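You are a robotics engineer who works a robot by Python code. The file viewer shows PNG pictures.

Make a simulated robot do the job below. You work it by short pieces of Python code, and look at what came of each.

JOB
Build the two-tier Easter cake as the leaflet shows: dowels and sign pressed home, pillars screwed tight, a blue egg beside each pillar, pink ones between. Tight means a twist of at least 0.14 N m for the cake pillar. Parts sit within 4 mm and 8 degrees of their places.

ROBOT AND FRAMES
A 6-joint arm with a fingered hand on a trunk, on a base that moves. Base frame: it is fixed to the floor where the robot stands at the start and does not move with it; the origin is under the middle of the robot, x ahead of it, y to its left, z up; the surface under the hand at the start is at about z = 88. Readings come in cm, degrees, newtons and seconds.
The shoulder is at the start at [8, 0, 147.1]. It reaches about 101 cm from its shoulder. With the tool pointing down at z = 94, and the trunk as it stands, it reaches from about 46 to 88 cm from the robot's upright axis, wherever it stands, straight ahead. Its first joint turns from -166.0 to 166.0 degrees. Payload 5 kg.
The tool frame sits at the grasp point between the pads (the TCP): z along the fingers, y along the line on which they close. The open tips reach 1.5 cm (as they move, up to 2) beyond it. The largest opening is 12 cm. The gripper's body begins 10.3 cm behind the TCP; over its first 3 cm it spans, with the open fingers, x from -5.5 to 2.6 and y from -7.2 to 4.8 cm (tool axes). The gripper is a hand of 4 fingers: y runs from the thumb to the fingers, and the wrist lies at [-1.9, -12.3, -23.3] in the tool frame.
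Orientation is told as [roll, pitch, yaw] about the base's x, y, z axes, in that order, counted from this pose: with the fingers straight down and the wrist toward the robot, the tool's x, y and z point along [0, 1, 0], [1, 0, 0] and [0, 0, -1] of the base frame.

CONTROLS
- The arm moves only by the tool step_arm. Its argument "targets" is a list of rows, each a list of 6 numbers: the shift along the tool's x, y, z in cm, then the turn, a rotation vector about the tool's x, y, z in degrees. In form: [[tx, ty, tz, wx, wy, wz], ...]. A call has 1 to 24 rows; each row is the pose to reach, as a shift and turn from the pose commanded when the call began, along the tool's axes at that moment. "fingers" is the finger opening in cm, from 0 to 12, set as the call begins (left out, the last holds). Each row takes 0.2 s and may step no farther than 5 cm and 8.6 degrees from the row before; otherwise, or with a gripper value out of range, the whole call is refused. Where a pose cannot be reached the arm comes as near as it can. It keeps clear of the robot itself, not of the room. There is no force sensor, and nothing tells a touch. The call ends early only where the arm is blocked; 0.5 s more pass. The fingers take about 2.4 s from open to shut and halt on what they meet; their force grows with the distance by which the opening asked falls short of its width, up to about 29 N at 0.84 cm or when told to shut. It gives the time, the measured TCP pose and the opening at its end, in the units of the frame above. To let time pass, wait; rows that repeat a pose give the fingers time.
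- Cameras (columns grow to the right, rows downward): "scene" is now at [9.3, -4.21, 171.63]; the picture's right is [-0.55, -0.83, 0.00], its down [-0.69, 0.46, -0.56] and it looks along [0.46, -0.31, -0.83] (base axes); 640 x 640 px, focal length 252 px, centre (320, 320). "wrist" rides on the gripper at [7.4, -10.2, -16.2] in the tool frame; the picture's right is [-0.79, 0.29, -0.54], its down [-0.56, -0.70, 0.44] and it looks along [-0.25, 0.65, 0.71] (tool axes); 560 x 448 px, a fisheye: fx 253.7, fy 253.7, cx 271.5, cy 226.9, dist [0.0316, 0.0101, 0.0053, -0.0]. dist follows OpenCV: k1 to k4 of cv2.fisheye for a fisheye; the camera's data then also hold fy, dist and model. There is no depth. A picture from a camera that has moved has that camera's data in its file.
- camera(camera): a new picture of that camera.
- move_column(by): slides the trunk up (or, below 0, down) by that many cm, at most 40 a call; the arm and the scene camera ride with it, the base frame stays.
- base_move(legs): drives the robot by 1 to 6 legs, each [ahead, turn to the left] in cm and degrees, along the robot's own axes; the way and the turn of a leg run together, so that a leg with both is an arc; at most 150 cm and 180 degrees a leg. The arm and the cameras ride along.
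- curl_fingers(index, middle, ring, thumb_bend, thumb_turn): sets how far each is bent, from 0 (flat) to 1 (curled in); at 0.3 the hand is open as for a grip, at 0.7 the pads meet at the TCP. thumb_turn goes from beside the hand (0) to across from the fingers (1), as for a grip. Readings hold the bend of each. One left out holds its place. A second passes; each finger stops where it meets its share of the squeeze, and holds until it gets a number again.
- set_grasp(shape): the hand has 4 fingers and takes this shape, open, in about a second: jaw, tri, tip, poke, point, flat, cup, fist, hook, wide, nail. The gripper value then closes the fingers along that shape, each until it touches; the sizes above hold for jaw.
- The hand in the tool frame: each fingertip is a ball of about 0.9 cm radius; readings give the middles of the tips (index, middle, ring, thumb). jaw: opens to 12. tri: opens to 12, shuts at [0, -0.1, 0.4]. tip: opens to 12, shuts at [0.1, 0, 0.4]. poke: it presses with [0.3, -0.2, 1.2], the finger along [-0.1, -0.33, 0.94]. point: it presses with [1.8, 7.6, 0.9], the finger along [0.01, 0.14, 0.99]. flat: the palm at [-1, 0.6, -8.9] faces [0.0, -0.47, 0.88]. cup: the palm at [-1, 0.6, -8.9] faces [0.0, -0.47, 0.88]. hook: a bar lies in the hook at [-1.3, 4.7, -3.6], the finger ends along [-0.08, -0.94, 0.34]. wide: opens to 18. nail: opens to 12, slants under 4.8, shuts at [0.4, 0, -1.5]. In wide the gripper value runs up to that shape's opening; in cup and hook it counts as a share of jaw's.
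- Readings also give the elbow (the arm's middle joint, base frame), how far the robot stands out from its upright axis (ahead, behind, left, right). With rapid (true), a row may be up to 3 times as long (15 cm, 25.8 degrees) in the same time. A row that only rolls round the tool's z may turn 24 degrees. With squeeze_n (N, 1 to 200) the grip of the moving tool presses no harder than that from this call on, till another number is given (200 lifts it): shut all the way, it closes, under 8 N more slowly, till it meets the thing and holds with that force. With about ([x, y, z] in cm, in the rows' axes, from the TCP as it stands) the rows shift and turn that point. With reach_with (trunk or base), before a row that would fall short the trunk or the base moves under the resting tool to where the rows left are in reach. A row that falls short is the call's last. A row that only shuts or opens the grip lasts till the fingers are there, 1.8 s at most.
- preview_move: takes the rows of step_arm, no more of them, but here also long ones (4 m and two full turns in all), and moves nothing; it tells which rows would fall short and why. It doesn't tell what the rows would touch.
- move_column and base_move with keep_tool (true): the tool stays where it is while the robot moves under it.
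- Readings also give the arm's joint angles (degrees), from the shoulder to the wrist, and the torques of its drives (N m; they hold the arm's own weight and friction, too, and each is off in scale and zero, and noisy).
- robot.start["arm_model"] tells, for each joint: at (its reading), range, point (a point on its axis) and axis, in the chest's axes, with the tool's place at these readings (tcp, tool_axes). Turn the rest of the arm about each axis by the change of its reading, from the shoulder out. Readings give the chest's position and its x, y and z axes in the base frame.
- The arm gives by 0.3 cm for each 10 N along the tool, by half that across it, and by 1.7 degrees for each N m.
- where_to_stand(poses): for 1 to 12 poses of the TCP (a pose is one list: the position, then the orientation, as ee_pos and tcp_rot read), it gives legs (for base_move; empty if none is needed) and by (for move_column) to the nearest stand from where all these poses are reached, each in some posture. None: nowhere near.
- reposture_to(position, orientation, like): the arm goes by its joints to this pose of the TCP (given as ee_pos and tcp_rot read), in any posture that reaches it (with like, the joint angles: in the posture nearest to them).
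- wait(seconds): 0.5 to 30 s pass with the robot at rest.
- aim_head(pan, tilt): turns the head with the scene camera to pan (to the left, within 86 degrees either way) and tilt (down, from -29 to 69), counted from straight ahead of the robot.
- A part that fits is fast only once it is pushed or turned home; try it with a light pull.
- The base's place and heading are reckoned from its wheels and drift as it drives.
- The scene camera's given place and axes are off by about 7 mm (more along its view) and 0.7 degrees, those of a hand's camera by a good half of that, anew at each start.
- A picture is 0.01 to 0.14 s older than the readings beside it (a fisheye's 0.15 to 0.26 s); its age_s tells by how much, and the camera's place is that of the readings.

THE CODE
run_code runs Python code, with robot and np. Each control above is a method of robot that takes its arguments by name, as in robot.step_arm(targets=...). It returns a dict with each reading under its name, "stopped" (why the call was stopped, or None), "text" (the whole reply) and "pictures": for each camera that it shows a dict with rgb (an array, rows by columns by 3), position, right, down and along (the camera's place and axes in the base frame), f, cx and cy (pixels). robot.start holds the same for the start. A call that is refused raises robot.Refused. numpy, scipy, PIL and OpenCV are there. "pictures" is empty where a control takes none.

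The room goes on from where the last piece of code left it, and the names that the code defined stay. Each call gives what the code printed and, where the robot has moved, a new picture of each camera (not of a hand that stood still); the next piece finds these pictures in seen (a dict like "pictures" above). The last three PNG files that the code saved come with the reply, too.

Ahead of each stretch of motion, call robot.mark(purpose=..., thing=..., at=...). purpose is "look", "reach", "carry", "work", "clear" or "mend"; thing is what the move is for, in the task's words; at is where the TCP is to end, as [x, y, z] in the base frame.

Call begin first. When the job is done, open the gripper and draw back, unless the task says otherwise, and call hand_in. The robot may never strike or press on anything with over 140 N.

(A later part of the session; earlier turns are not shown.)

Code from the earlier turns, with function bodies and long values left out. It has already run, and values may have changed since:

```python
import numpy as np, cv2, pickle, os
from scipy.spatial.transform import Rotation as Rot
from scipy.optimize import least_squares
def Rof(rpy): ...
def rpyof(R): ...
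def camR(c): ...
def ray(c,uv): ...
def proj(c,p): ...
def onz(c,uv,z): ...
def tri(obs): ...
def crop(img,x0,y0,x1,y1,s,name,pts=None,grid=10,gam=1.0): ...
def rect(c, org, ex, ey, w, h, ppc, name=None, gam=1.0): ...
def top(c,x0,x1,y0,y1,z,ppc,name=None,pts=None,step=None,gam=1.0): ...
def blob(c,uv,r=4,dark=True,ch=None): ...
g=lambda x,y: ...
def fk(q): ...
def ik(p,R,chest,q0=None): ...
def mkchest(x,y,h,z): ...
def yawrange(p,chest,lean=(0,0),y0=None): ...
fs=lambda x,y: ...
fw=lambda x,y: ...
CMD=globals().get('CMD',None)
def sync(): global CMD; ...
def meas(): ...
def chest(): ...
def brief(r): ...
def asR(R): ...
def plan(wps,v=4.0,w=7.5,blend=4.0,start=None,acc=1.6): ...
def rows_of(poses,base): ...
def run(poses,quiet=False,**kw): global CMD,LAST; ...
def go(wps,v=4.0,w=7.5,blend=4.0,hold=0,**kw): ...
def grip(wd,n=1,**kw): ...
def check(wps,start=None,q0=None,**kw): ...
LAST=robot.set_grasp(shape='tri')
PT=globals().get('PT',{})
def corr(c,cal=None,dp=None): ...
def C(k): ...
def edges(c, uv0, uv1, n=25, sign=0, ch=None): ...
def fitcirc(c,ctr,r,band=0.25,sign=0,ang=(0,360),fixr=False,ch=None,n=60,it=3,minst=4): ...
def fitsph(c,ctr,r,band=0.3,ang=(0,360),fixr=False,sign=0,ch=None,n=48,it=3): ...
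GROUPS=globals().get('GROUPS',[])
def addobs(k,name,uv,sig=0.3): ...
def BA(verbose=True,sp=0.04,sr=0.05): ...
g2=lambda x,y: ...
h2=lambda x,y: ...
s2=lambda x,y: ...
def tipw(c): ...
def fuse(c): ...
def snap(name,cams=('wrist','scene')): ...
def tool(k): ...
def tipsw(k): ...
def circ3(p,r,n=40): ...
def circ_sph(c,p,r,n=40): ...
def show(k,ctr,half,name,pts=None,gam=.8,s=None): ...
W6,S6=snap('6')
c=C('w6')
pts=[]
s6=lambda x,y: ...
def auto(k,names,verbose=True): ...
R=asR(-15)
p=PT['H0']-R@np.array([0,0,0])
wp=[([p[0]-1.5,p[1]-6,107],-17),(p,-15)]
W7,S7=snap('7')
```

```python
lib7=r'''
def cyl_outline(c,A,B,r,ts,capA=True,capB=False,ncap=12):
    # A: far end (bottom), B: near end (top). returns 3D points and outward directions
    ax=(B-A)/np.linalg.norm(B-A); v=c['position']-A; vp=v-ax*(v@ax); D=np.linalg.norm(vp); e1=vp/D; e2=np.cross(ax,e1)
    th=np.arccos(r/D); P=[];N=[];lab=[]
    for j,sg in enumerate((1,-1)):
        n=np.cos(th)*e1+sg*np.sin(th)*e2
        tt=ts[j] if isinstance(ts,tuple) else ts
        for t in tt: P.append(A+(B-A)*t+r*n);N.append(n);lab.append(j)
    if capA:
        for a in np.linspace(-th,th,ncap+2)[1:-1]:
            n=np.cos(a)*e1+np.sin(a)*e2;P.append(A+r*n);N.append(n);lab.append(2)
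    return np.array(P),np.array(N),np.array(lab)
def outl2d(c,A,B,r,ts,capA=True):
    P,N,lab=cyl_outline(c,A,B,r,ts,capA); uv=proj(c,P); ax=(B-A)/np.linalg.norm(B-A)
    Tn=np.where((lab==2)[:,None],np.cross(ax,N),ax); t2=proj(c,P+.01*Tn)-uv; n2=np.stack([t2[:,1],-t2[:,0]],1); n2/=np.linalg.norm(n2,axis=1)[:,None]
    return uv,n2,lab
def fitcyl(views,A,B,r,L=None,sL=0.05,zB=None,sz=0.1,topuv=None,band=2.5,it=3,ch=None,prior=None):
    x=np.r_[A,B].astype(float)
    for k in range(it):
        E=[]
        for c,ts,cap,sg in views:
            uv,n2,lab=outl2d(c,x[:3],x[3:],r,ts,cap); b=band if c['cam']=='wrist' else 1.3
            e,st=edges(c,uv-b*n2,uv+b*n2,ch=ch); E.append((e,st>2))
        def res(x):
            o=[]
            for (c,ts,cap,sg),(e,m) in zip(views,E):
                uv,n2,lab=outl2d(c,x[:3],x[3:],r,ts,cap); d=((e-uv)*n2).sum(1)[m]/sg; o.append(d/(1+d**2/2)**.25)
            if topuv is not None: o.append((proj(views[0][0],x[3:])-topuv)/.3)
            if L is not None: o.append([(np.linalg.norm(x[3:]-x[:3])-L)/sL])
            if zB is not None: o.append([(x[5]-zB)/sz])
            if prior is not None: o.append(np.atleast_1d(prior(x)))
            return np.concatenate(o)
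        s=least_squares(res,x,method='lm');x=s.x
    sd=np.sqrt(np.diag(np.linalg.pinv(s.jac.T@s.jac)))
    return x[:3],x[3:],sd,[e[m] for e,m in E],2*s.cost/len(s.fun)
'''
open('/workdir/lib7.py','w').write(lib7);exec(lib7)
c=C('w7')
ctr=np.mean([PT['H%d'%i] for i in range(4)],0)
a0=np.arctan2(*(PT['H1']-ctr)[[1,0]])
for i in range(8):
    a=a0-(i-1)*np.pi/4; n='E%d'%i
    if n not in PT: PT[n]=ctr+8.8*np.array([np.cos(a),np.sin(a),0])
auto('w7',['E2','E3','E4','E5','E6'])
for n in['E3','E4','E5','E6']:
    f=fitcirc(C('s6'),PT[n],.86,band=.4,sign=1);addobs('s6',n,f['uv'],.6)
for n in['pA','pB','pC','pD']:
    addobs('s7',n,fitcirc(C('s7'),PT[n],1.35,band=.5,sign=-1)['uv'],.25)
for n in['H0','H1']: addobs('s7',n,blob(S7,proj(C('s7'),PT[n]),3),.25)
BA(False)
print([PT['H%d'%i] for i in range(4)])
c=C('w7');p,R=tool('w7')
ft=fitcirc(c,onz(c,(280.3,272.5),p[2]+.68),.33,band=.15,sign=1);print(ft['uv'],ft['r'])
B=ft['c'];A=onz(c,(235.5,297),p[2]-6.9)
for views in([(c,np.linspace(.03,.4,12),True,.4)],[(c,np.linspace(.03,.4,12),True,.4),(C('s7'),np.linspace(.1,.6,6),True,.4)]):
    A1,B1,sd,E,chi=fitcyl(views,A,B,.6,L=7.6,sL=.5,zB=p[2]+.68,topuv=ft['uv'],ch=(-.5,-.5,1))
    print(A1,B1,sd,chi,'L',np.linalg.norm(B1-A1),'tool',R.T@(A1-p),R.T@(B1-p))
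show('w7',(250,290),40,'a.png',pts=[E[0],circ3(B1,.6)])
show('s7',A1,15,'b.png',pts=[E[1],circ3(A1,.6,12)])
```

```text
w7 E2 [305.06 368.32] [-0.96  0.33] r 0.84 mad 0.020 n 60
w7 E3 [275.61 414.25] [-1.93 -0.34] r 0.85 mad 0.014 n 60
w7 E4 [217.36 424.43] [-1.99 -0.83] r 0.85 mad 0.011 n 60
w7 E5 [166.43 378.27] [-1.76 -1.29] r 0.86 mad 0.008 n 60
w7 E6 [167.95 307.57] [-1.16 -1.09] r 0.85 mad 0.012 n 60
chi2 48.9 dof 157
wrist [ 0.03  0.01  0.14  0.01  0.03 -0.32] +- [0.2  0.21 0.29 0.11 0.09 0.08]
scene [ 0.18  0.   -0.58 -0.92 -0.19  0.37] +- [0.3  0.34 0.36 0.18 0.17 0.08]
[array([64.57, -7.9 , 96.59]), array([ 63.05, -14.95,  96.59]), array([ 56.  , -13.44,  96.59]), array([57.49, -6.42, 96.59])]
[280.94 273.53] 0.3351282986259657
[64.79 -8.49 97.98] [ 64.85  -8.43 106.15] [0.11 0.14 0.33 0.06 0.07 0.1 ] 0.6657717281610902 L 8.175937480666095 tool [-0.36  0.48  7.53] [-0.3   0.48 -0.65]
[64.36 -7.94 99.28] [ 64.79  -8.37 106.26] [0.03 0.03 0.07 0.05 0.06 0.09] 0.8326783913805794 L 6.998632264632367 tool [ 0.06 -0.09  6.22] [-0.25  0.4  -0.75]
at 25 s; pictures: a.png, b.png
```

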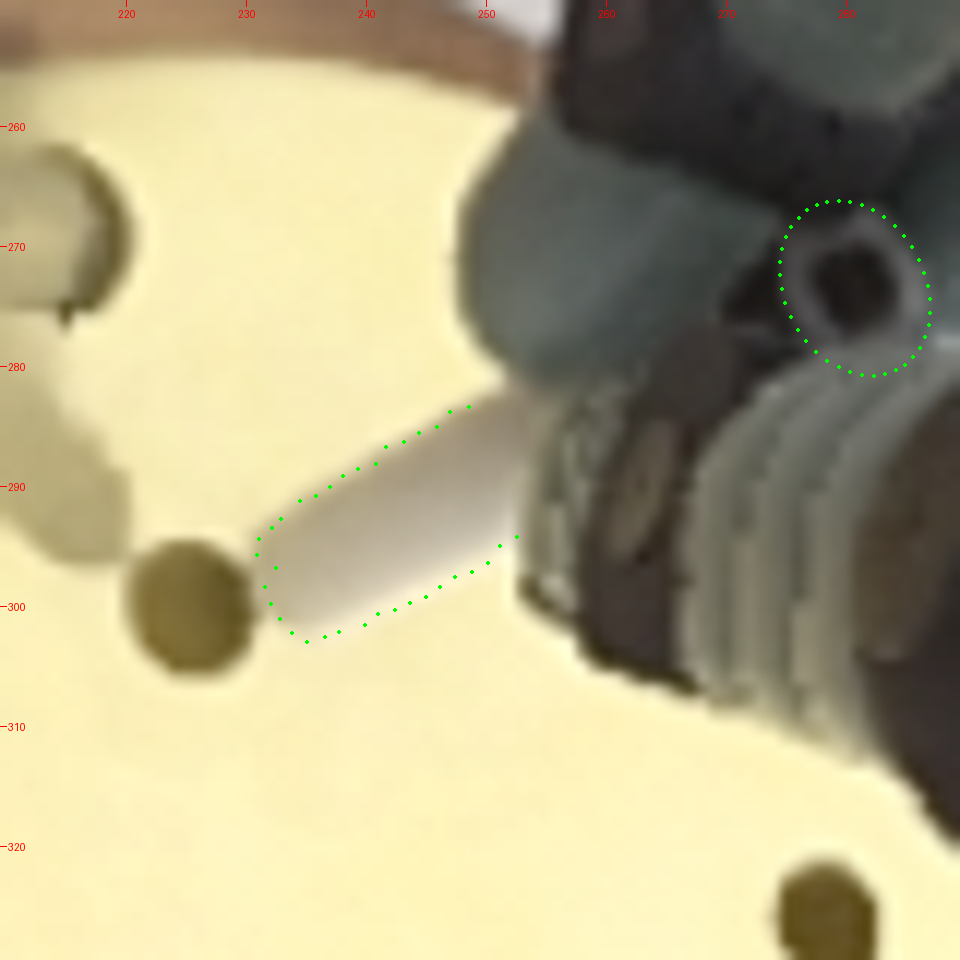

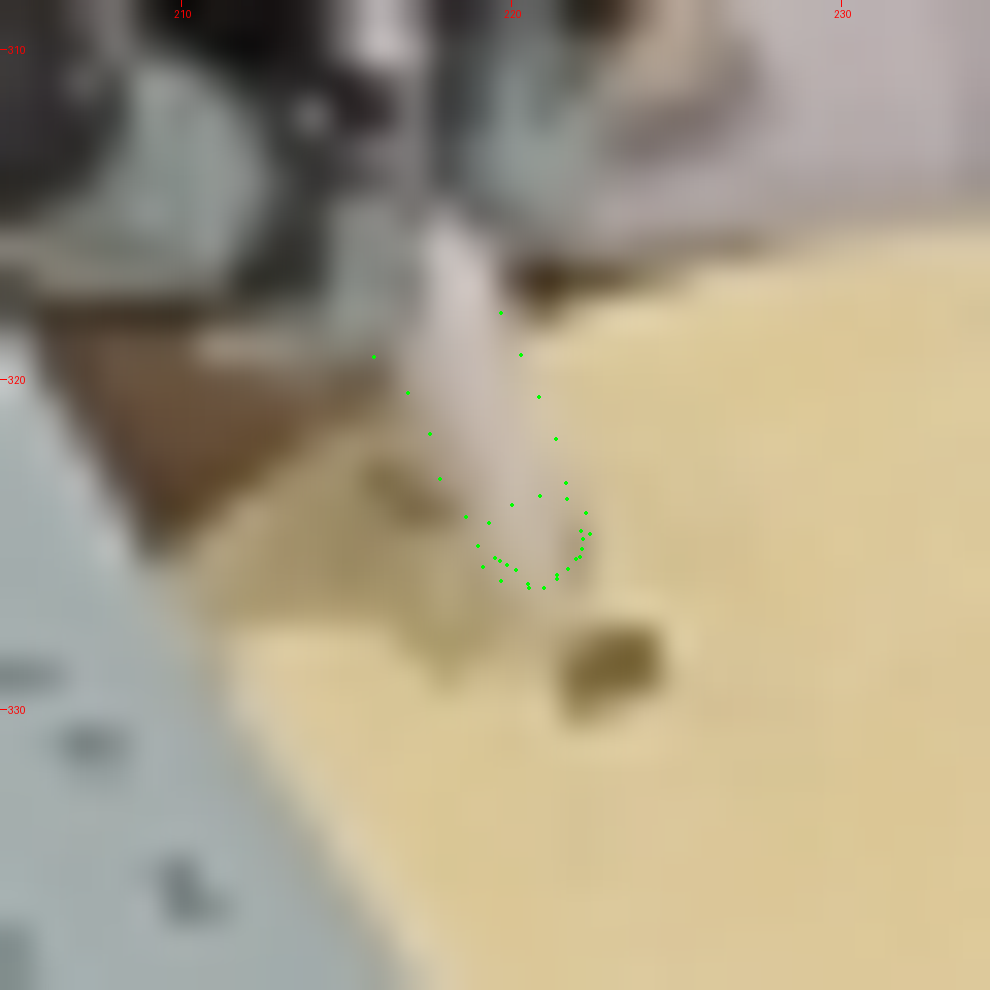

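```python
def avgpic(cam,n=6):
    return np.mean([robot.camera(camera=cam)['pictures'][cam]['rgb'].astype(float) for _ in range(n)],0)
a=avgpic('scene')
print(np.abs(a-S7['rgb']).mean())
def chro(a): return a[...,2]/(a[...,:2].mean(-1)+5)
def gshow(g,x0,y0,x1,y1,s,name,lo,hi,pts=None):
    im=np.clip((g-lo)/(hi-lo),0,1)*255; return crop(np.repeat(im[...,None],3,2).astype(np.uint8),x0,y0,x1,y1,s,name,pts=pts,grid=5)
c=C('w7');cs=C('s7');p,R=tool('w7')
uvA=proj(c,np.array([64.79,-8.49,97.98]))
cand=[onz(c,uvA,106.15-L) for L in(7,7.5,8,8.5)]
print(cand,proj(cs,cand))
gshow(chro(a),205,310,235,340,30,'a.png',.62,.95,pts=np.r_[proj(cs,cand),proj(cs,circ3(cand[2],.6,16))])
crop(a.astype(np.uint8),205,310,235,340,30,'b.png',grid=5)
print(np.round(chro(a)[318:333,214:227],2))
show('w6',(205,316),20,'c.png',gam=.5)
```

```text
0.6697131347656247
[array([64.39, -7.98, 99.15]), array([64.56, -8.2 , 98.65]), array([64.73, -8.42, 98.15]), array([64.9 , -8.63, 97.65])] [[220.95 325.  ]
 [222.05 325.37]
 [223.13 325.73]
 [224.21 326.09]]
[[0.87 0.91 0.9  0.9  0.91 0.89 0.79 0.62 0.69 0.73 0.72 0.7  0.69]
 [0.82 0.83 0.83 0.88 0.9  0.88 0.8  0.74 0.7  0.68 0.68 0.67 0.66]
 [0.69 0.66 0.69 0.82 0.87 0.87 0.81 0.74 0.68 0.66 0.66 0.66 0.65]
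 [0.56 0.57 0.64 0.75 0.83 0.86 0.83 0.76 0.69 0.66 0.66 0.65 0.65]
 [0.59 0.65 0.65 0.71 0.78 0.84 0.84 0.78 0.71 0.67 0.66 0.66 0.66]
 [0.64 0.63 0.54 0.62 0.74 0.81 0.84 0.79 0.73 0.68 0.66 0.66 0.66]
 [0.62 0.61 0.58 0.54 0.64 0.77 0.83 0.8  0.73 0.69 0.66 0.66 0.66]
 [0.61 0.59 0.6  0.62 0.67 0.73 0.79 0.79 0.7  0.7  0.67 0.65 0.65]
 [0.6  0.58 0.59 0.61 0.66 0.67 0.74 0.75 0.68 0.7  0.67 0.65 0.65]
 [0.61 0.6  0.6  0.59 0.62 0.62 0.66 0.7  0.69 0.7  0.69 0.67 0.66]
 [0.68 0.67 0.65 0.6  0.58 0.6  0.64 0.65 0.59 0.47 0.47 0.68 0.67]
 [0.67 0.66 0.66 0.65 0.61 0.65 0.65 0.65 0.46 0.42 0.46 0.66 0.67]
 [0.68 0.67 0.66 0.66 0.66 0.66 0.67 0.68 0.55 0.61 0.67 0.67 0.66]
 [0.7  0.67 0.66 0.66 0.66 0.66 0.65 0.67 0.67 0.68 0.68 0.67 0.66]
 [0.74 0.69 0.66 0.65 0.65 0.65 0.65 0.66 0.66 0.67 0.67 0.66 0.66]]
at 25 s; pictures: a.png, b.png, c.png
```

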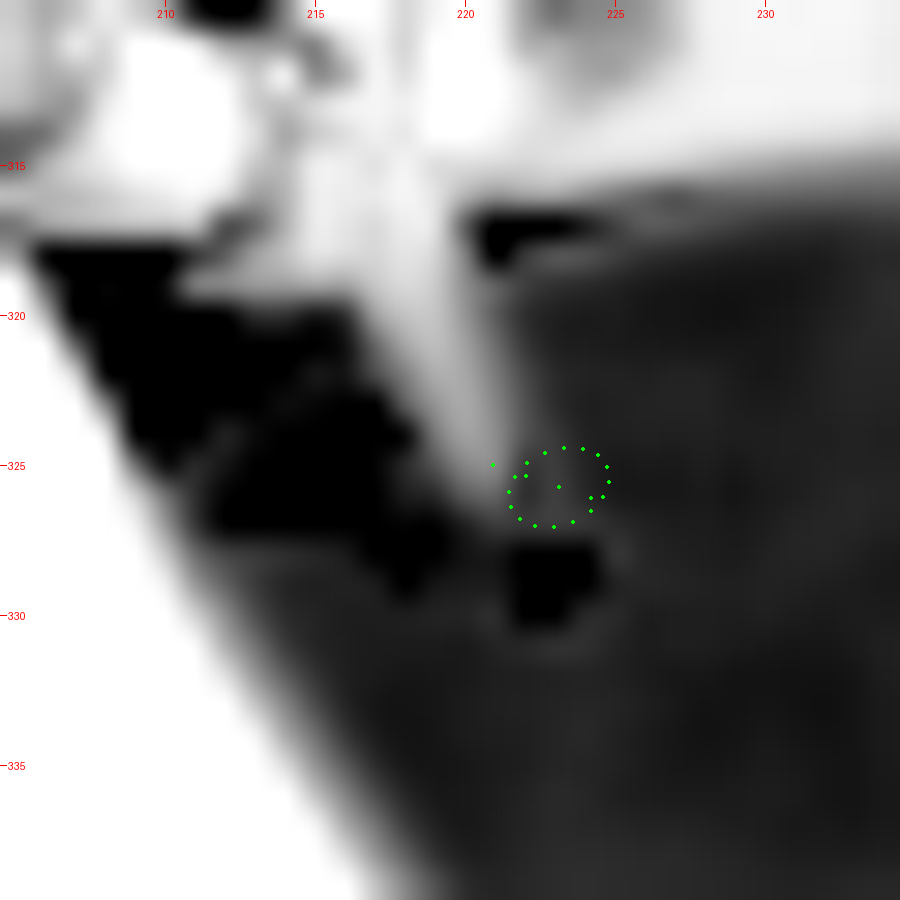

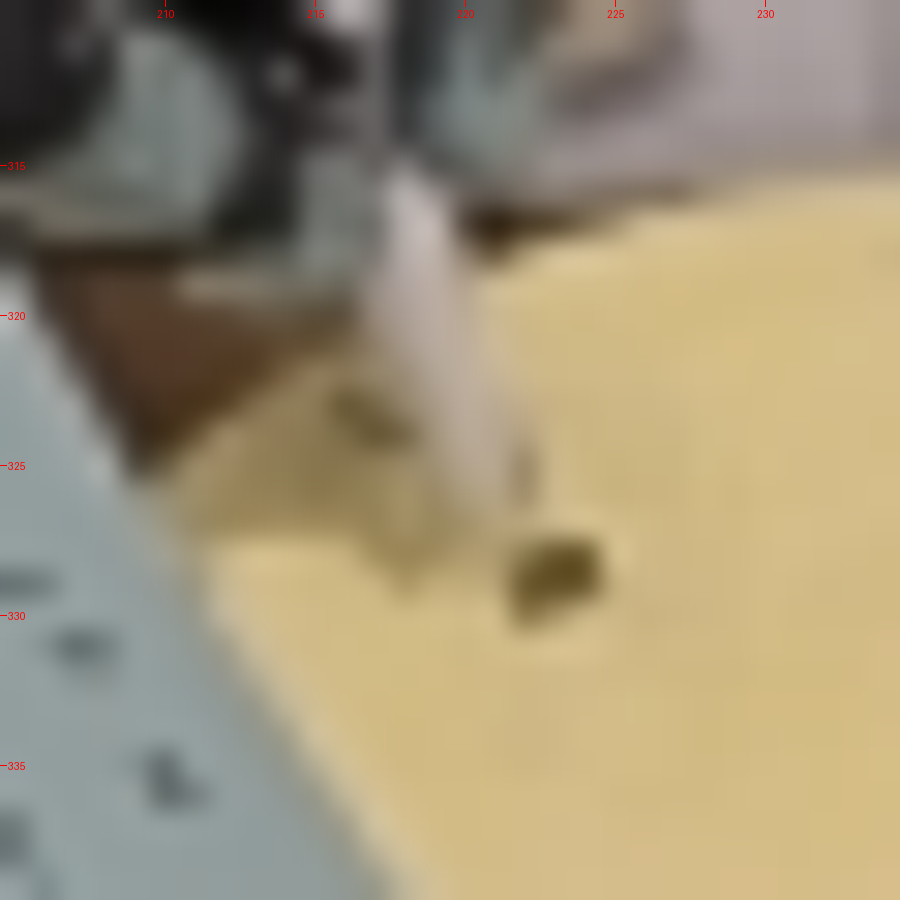

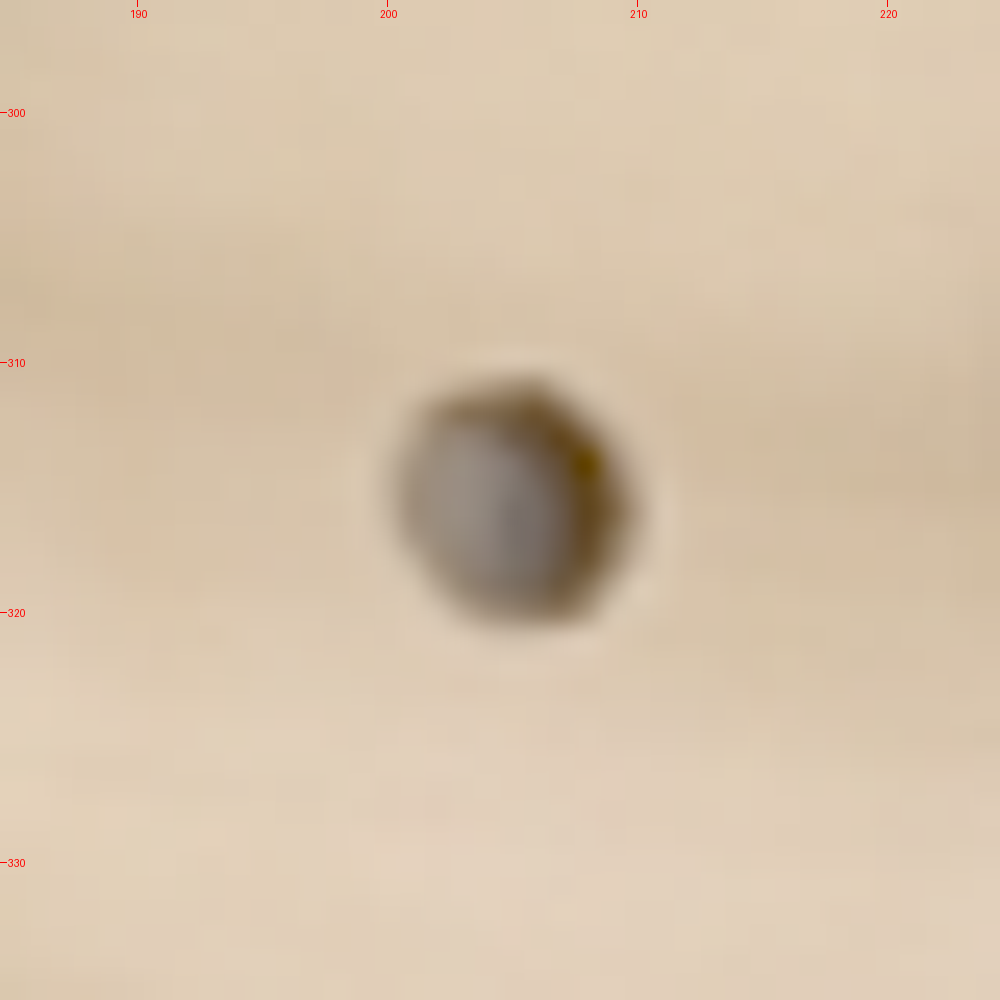

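```python
lib8=r'''
def align(a,b):
    a=a/np.linalg.norm(a);b=b/np.linalg.norm(b);v=np.cross(a,b);s=np.linalg.norm(v)
    return Rot.from_rotvec(v/(s+1e-12)*np.arctan2(s,a@b)).as_matrix()
def pose_for(At,Bt,target,Rnear):
    R=align(Rnear@(Bt-At),np.array([0,0,1.]))@Rnear
    return np.array(target,float)-R@At,R
def comp(p,R,k=None):
    # command that should bring the measured pose to (p,R)
    pm,Rm=meas() if k is None else tool(k)
    return p+(CMD[0]-pm),CMD[1]@Rm.T@R
'''
open('/workdir/lib8.py','w').write(lib8);exec(lib8)
At=np.array([.06,-.09,6.22]);Bt=np.array([-.22,.37,-.75])
p,R=pose_for(At,Bt,PT['H0']+[0,0,.6],tool('w7')[1]);print(p,rpyof(R))
go([comp(p,R,'w7')],v=1.5,w=3,hold=1)
W8,S8=snap('8')
auto('w8',['H1','H2','H3','E3','E4','E5','E6'])
for n in['pA','pB','pC','pD']:
    addobs('s8',n,fitcirc(C('s8'),PT[n],1.35,band=.5,sign=-1)['uv'],.25)
addobs('s8','H1',blob(S8,proj(C('s8'),PT['H1']),3),.25)
BA(False)
p,R=tool('w8');A=p+R@At;B=p+R@Bt;print(A-PT['H0'],B-A)
show('w8',(250,290),40,'a.png',pts=[circ3(A,.6),circ3(B,.6),circ3(PT['H0'],.625,16)])
show('s8',A,15,'b.png',pts=[circ3(A,.6,12),circ3((A+B)/2,.6,12)])
```

```text
[ 64.31  -7.63 103.4 ] [ -2.3   -3.77 -15.18]
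t 26.0 pos [64.44, -7.6, 103.55] rot [-2.4, -4.0, -14.7] w 0.07 q [-41.3, 31.0, 0.0, 85.6, -31.1, -88.6, 41.1] stop None
w8 H1 [285.83 327.66] [-0.48 -0.59] r 0.61 mad 0.012 n 60
w8 H2 [272.24 390.96] [-0.27 -0.4 ] r 0.64 mad 0.010 n 60
w8 H3 [208.65 367.46] [-0.62 -0.76] r 0.63 mad 0.005 n 60
w8 E3 [286.78 420.87] [-0.25 -0.21] r 0.85 mad 0.016 n 60
w8 E4 [227.1  434.17] [-0.64 -0.42] r 0.86 mad 0.009 n 59
w8 E5 [171.16 384.15] [-0.64 -0.72] r 0.87 mad 0.009 n 60
w8 E6 [171.95 306.03] [-0.51 -0.69] r 0.87 mad 0.009 n 60
chi2 52.2 dof 181
wrist [ 0.    0.04  0.11  0.01  0.03 -0.3 ] +- [0.2  0.2  0.26 0.11 0.09 0.07]
scene [ 0.17  0.02 -0.63 -0.92 -0.2   0.38] +- [0.29 0.33 0.34 0.18 0.16 0.08]
[ 0.11 -0.06  0.81] [-0.02  0.01  6.99]
at 26 s; pictures: scene, wrist, a.png, b.png
```

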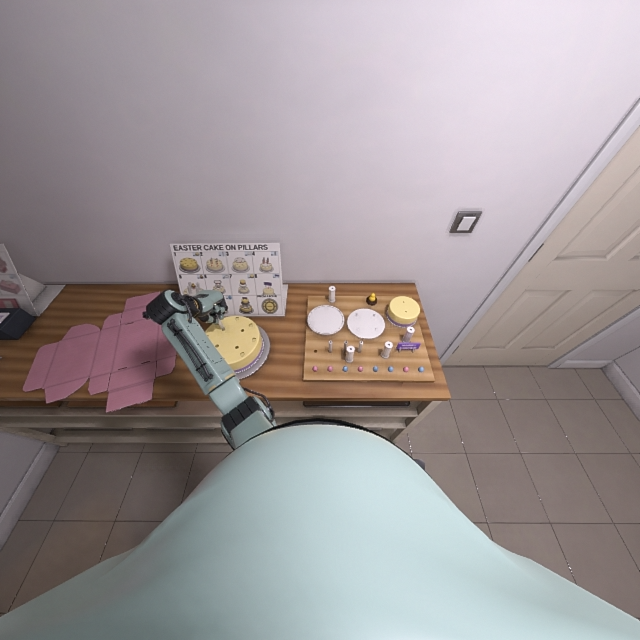

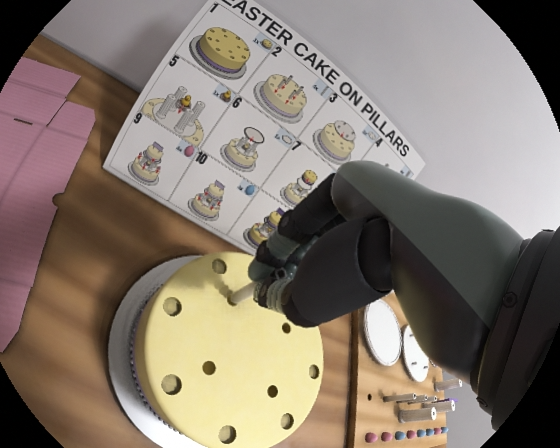

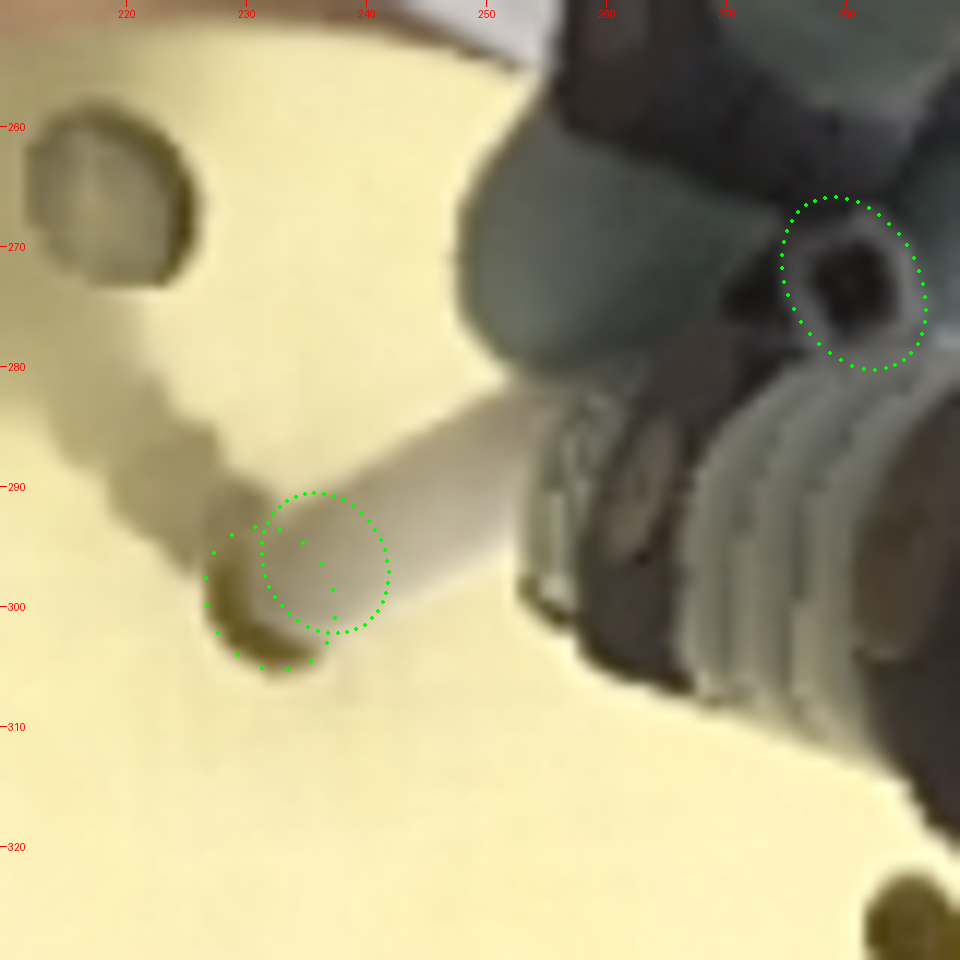

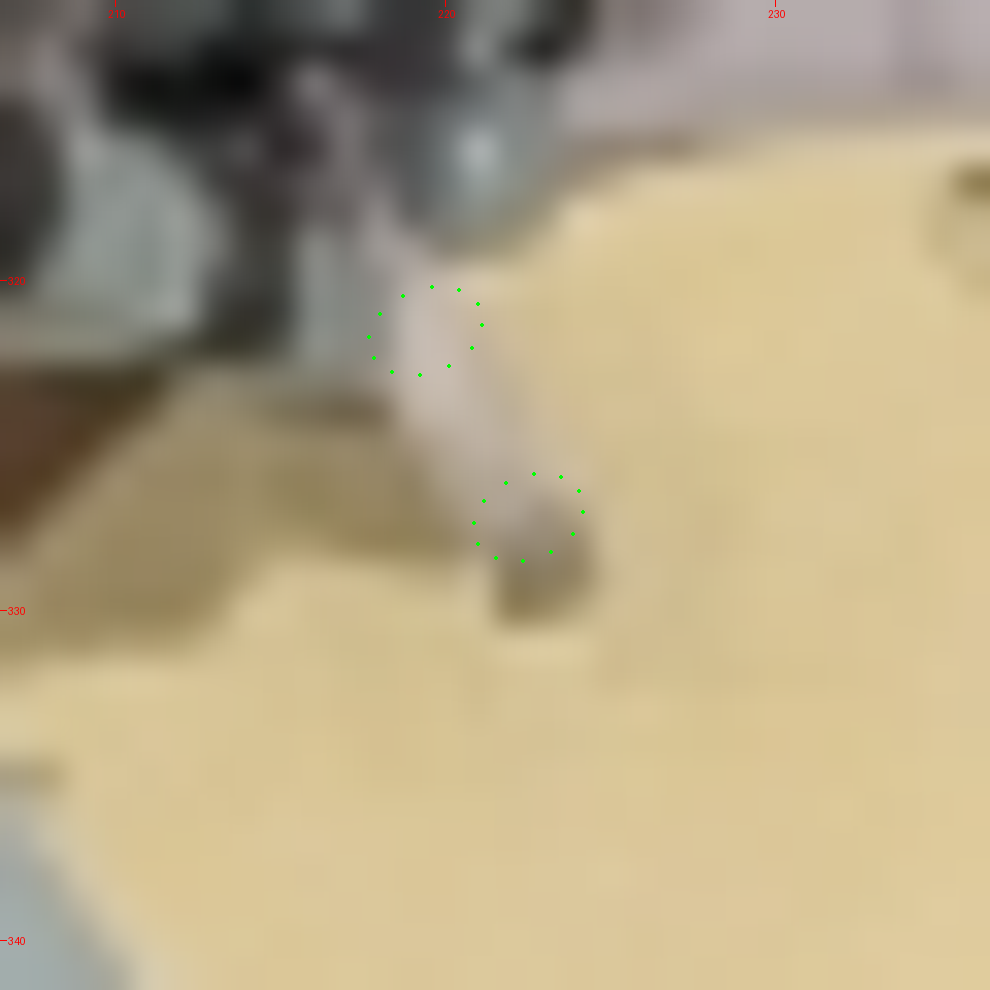

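```python
robot.mark(purpose="work",thing="first dowel (press into the cake)",at=[64.3,-7.6,98.2])
p0=CMD[0]+[-.11,.06,0]
go([(p0+[0,0,-.3],CMD[1]),(p0+[0,0,-2.0],CMD[1])],v=.5,blend=.1)
print(LAST['fingertips'],LAST['joint torques'])
W9,=snap('9',('wrist',))
auto('w9',['H1','H2','H3','E3','E4','E5','E6']);BA(False)
p,R=tool('w9');A=p+R@At;B=p+R@Bt;print(A-PT['H0'],B-A)
show('w9',(255,290),40,'a.png',pts=[circ3(B,.6),circ3(PT['H0'],.625,16)])
```

```text
t 27.4 pos [64.3, -7.5, 101.64] rot [-2.4, -4.0, -14.7] w 0.07 q [-41.5, 30.1, 0.0, 83.8, -31.2, -86.4, 42.6] stop None
[[1.12, 0.27, 0.41], [-1.07, 1.02, 0.46], [-3.26, -0.48, -7.85], [0.0, -0.86, 0.34]] [-0.25, 22.99, -1.69, 8.91, -0.78, 0.77, 0.17]
w9 H1 [298.31 324.31] [-0.41  0.53] r 0.65 mad 0.019 n 31
w9 H2 [285.43 390.68] [-0.54  0.43] r 0.63 mad 0.009 n 60
w9 H3 [219.66 366.83] [-0.4   0.59] r 0.64 mad 0.006 n 60
w9 E3 [300.25 421.73] [-0.79  0.3 ] r 0.85 mad 0.009 n 60
w9 E4 [239.63 437.32] [-0.42  0.2 ] r 0.85 mad 0.010 n 58
w9 E5 [180.2  385.16] [-0.14  0.6 ] r 0.86 mad 0.005 n 60
w9 E6 [180.29 301.34] [-0.3   0.83] r 0.86 mad 0.008 n 60
chi2 56.5 dof 195
wrist [ 0.01  0.01  0.19 -0.    0.03 -0.33] +- [0.2  0.19 0.25 0.11 0.09 0.07]
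scene [ 0.2  -0.01 -0.54 -0.93 -0.2   0.36] +- [0.29 0.33 0.33 0.18 0.16 0.07]
[-0.01  0.16 -1.02] [-0.03  0.01  6.99]
at 27 s; pictures: scene, wrist, a.png
```

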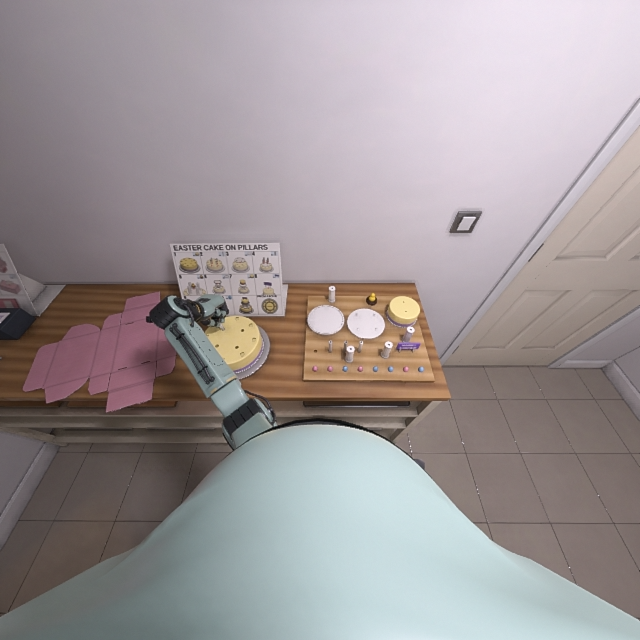

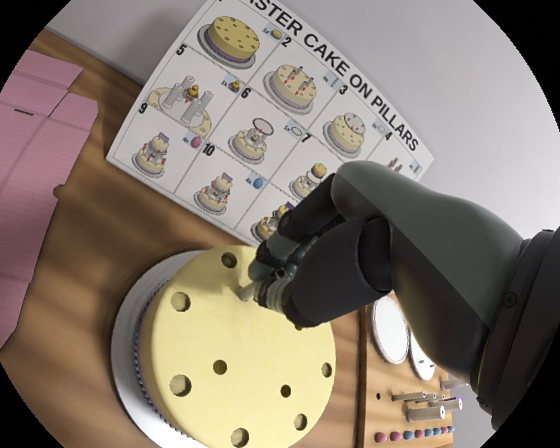

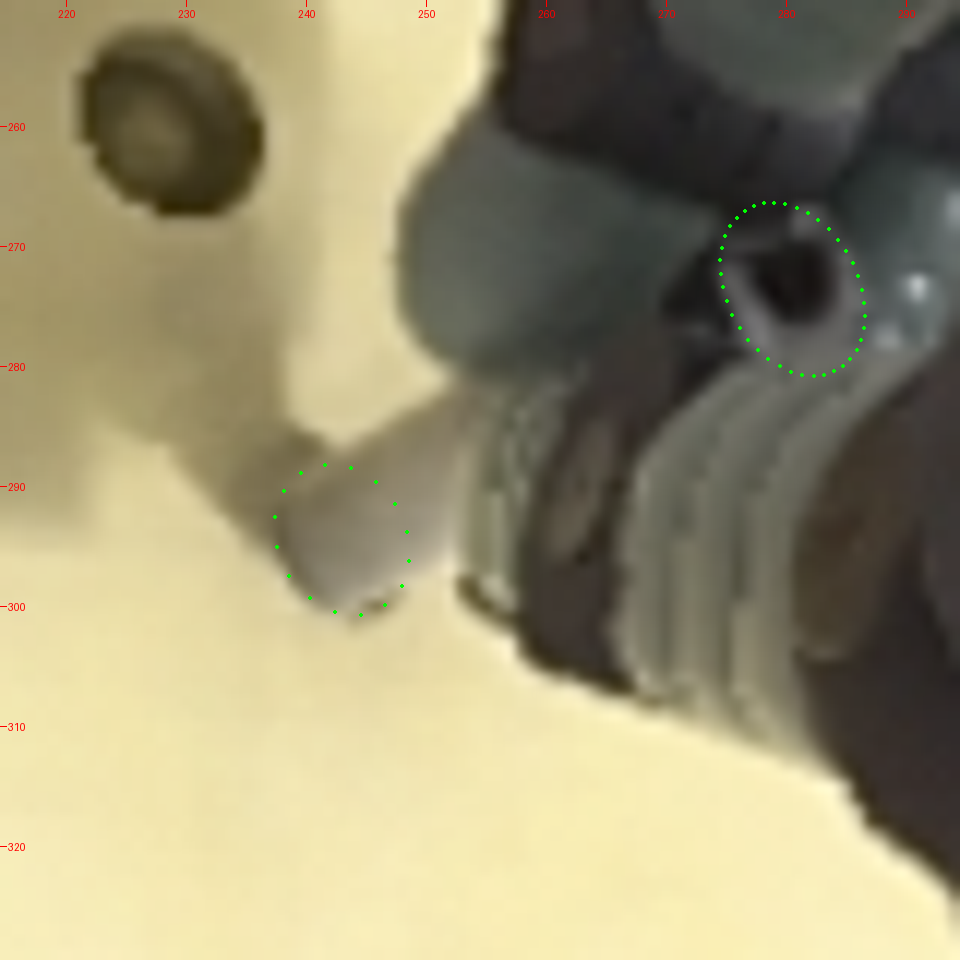

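```python
p0=CMD[0]+[0,-.1,0];dz=98.55-meas()[0][2]
go([(p0+[0,0,dz],CMD[1])],v=.8)
print(LAST['fingertips'],LAST['joint torques'])
W10,=snap('10',('wrist',))
auto('w10',['H2','H3','E3','E4','E5','E6']);BA(False)
p,R=tool('w10');A=p+R@At;B=p+R@Bt;print(A-PT['H0'],B-A)
show('w10',(265,285),40,'a.png',pts=[circ3(B,.6),circ3(PT['H0'],.625,16)],gam=.6)
```

```text
t 28.7 pos [64.39, -7.47, 98.54] rot [-2.3, -4.0, -14.8] w 0.12 q [-41.4, 29.0, 0.0, 80.4, -31.4, -82.5, 45.0] stop None
[[1.06, 0.2, 0.39], [-1.07, 1.02, 0.46], [-3.26, -0.48, -7.85], [0.0, -0.86, 0.34]] [-1.03, 23.77, -1.65, 10.22, -0.55, 1.31, 0.16]
w10 H2 [307.93 390.66] [-0.09 -0.35] r 0.63 mad 0.009 n 60
w10 H3 [237.47 365.9 ] [-0.1  -0.47] r 0.65 mad 0.007 n 60
w10 E3 [323.86 424.29] [-0.09 -0.23] r 0.86 mad 0.013 n 60
w10 E4 [260.49 445.6 ] [-0.23  0.32] r 0.90 mad 0.016 n 44
w10 E5 [193.44 388.  ] [-0.16 -0.44] r 0.87 mad 0.008 n 60
w10 E6 [192.43 291.68] [-0.04 -0.54] r 0.87 mad 0.008 n 60
chi2 60.6 dof 207
wrist [ 0.01  0.03  0.17  0.01  0.03 -0.32] +- [0.2  0.19 0.24 0.11 0.08 0.07]
scene [ 0.19  0.01 -0.57 -0.93 -0.2   0.37] +- [0.29 0.33 0.33 0.18 0.16 0.07]
[ 0.05  0.07 -4.12] [-0.03  0.01  6.99]
at 29 s; pictures: scene, wrist, a.png
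```

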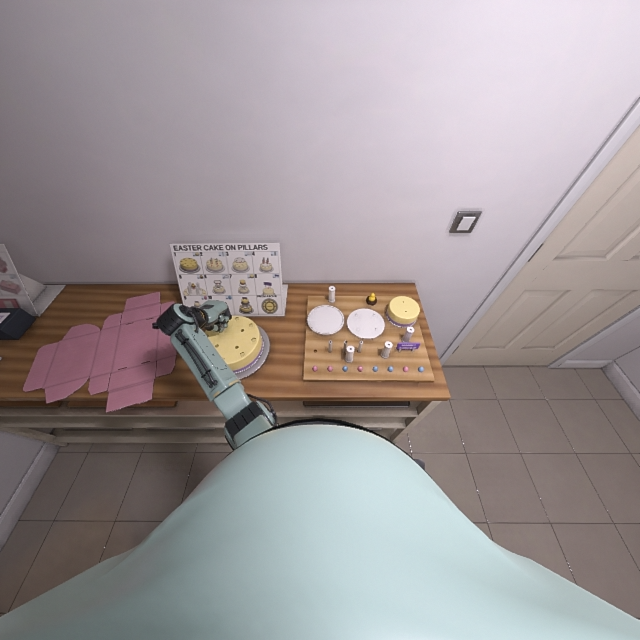

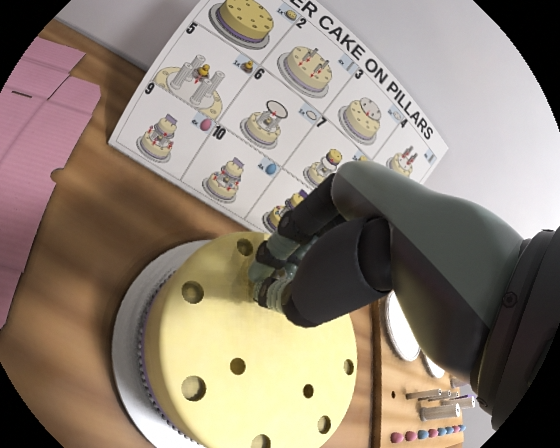

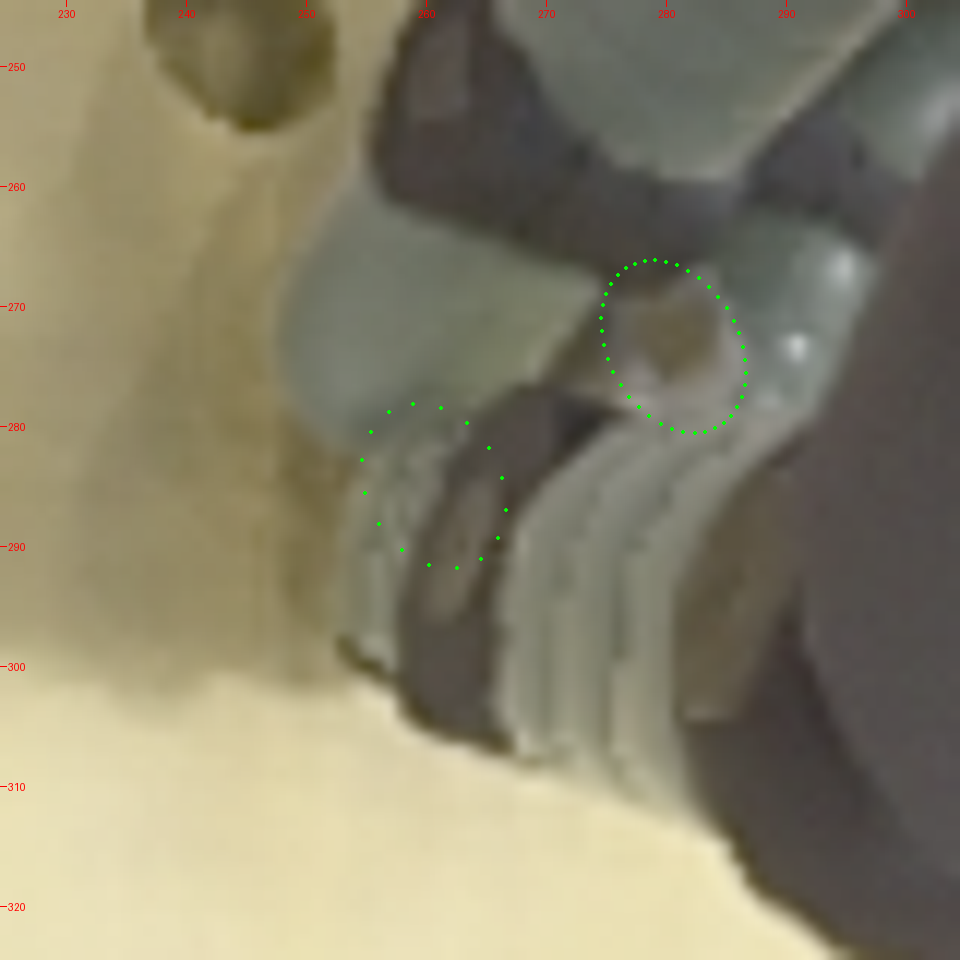

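```python
robot.mark(purpose="clear",thing="first dowel",at=[64.4,-7.5,103])
grip(2.6,n=2)
tgt=PT['d1']-asR(-30)@np.array([-.15,.3,0]);tgt[2]=95.6
robot.mark(purpose="reach",thing="second dowel",at=list(tgt))
go([(CMD[0]+[0,0,5],CMD[1]),([60,-22,104.5],-20)],hold=0) if False else None
wp=[(CMD[0]+[0,0,6],CMD[1]),(tgt+[0,0,8],-30),(tgt+[0,0,.15],-30,2.5)]
check(wp);go(wp,hold=1)
W11,S11=snap('11')
auto('w11',['pD','e0','e1','e2']);
p,R=tool('w11');print(R.T@(PT['d1']-p))
c=C('w11');f=fitcirc(c,PT['d1'],.33,band=.15,sign=1);print(f['r'],f['mad'],R.T@(f['c']-p))
show('w11',(265,285),45,'a.png',pts=[circ3(PT['d1'],.6)],gam=.7)
show('s11',PT['H0'],30,'b.png')
```

```text
t 29.9 pos [64.38, -7.5, 98.49] rot [-2.3, -3.9, -14.6] w 2.83 q [-41.4, 29.0, 0.0, 80.4, -31.3, -82.4, 45.0] stop None
rows 16 ik err 0.00 max joint step 6 margin 18 q [  0.   4.   0. 114. -13. -83.  20.]
t 33.6 pos [53.9, -46.2, 95.79] rot [0.0, -0.1, -29.9] w 2.83 q [0.4, 3.7, 0.0, 114.0, -13.4, -83.0, 19.9] stop None
w11 pD [279.4   95.04] [ 0.04 -0.69] r 1.39 mad 0.038 n 60
w11 e0 [178.41 367.52] [-1.16 -1.32] r 0.96 mad 0.023 n 48
w11 e1 [238.59 370.11] [-0.4  -1.07] r 1.00 mad 0.034 n 47
w11 e2 [287.49 368.94] [-0.77 -1.04] r 1.00 mad 0.038 n 48
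[-0.1   0.35 -0.34]
0.3625222868787302 0.005674439463676267 [-0.02  0.44 -0.34]
at 34 s; pictures: scene, wrist, a.png, b.png
```

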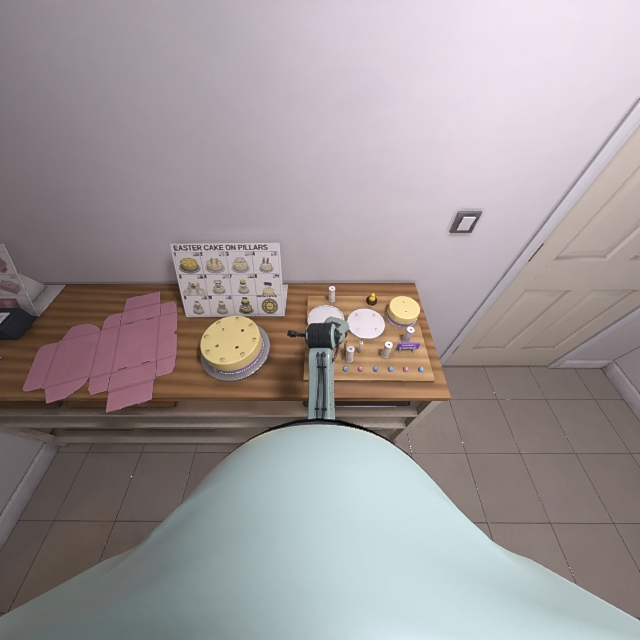

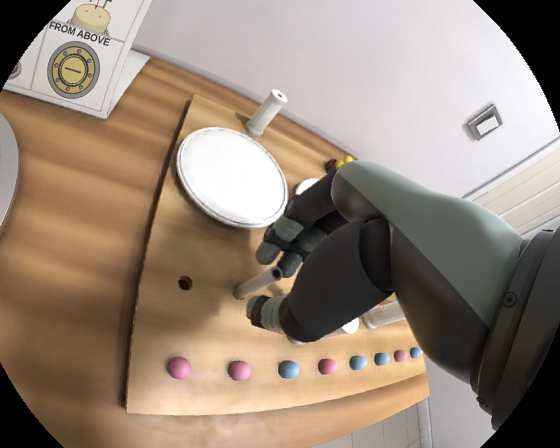

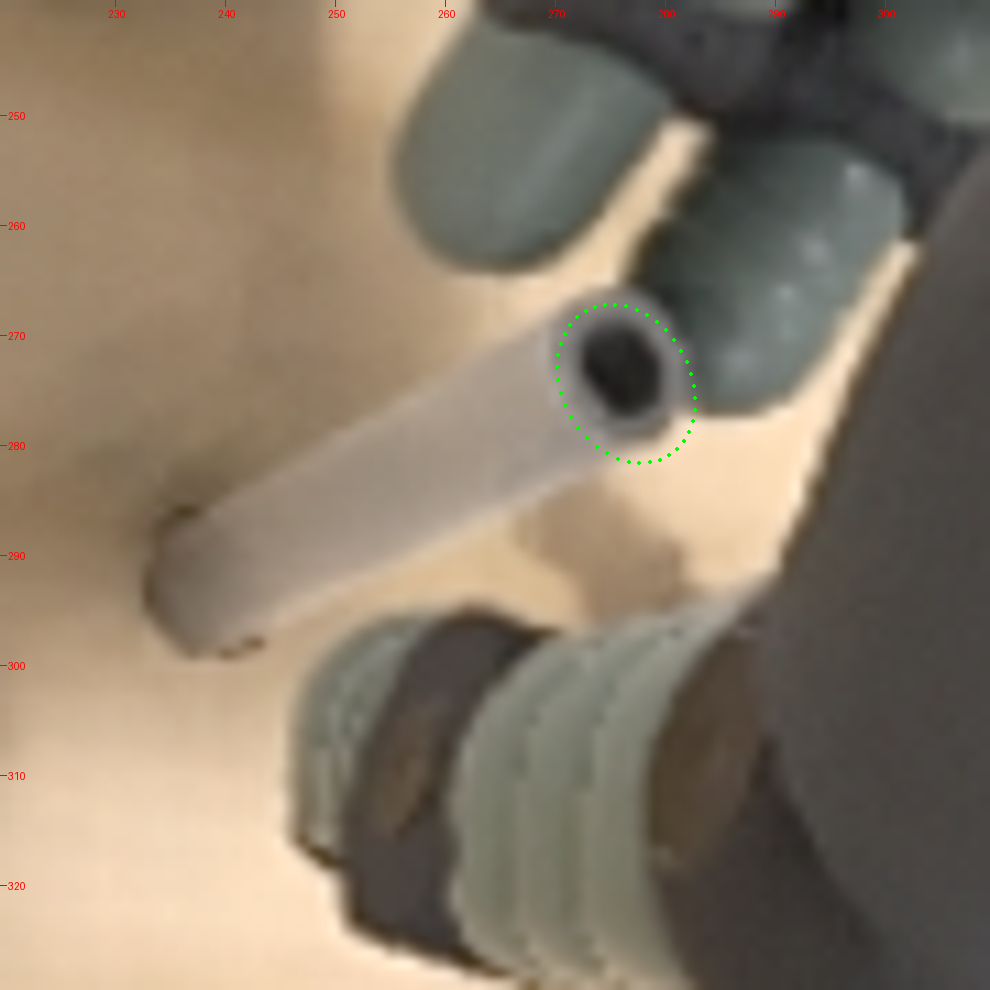

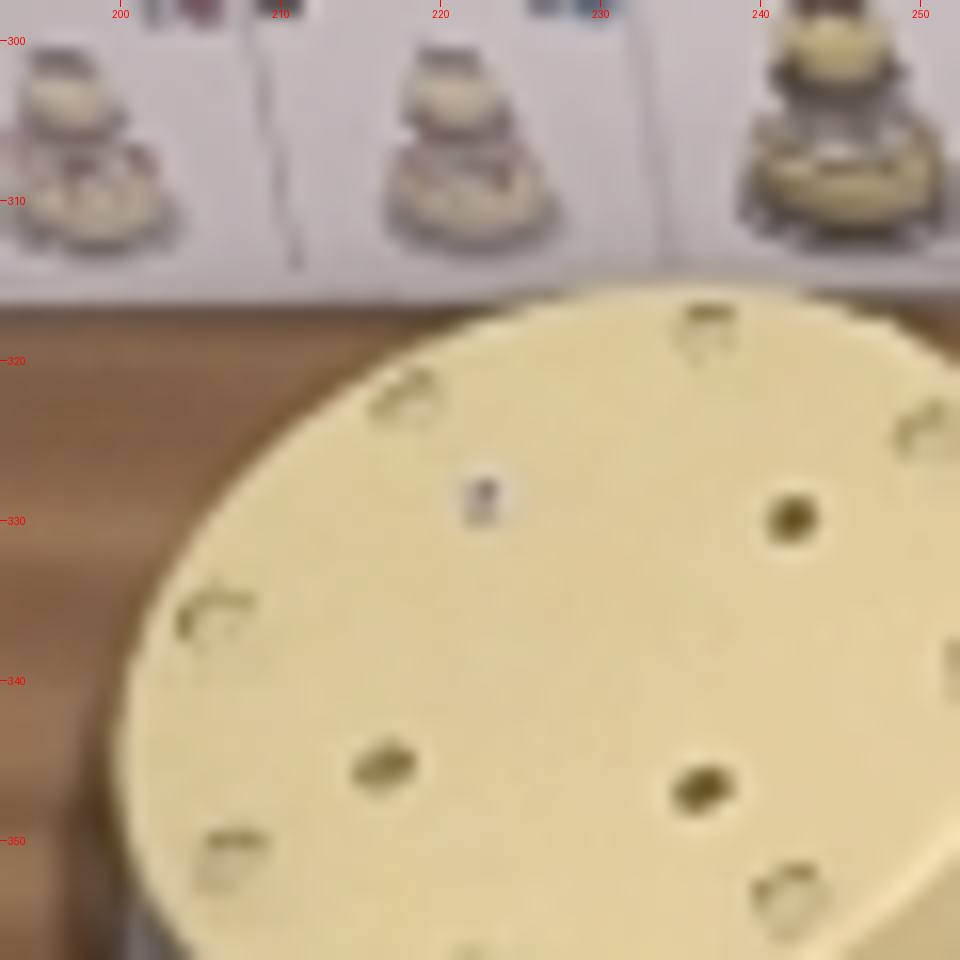

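```python
addobs('w11','d1',f['uv'],.3)
go([(CMD[0]+[.12,.04,-.25],CMD[1])],fingers=0,squeeze_n=12,hold=0)
grip(0,n=3)
print(LAST['fingertips'])
W12,=snap('12',('wrist',))
show('w12',(265,285),45,'a.png',gam=.7)
```

```text
t 34.3 pos [53.96, -46.11, 95.51] rot [0.0, -0.1, -29.9] w 1.8 q [0.2, 3.8, 0.0, 113.3, -13.5, -82.4, 20.2] stop None
t 35.7 pos [53.97, -46.13, 95.52] rot [0.0, -0.1, -29.9] w 0.16 q [0.2, 3.8, 0.0, 113.3, -13.6, -82.4, 20.2] stop None
[[1.03, 0.8, 0.42], [-1.17, 1.07, 0.54], [-3.29, -0.81, -7.32], [0.14, -1.0, 0.27]]
at 36 s; pictures: scene, wrist, a.png
```

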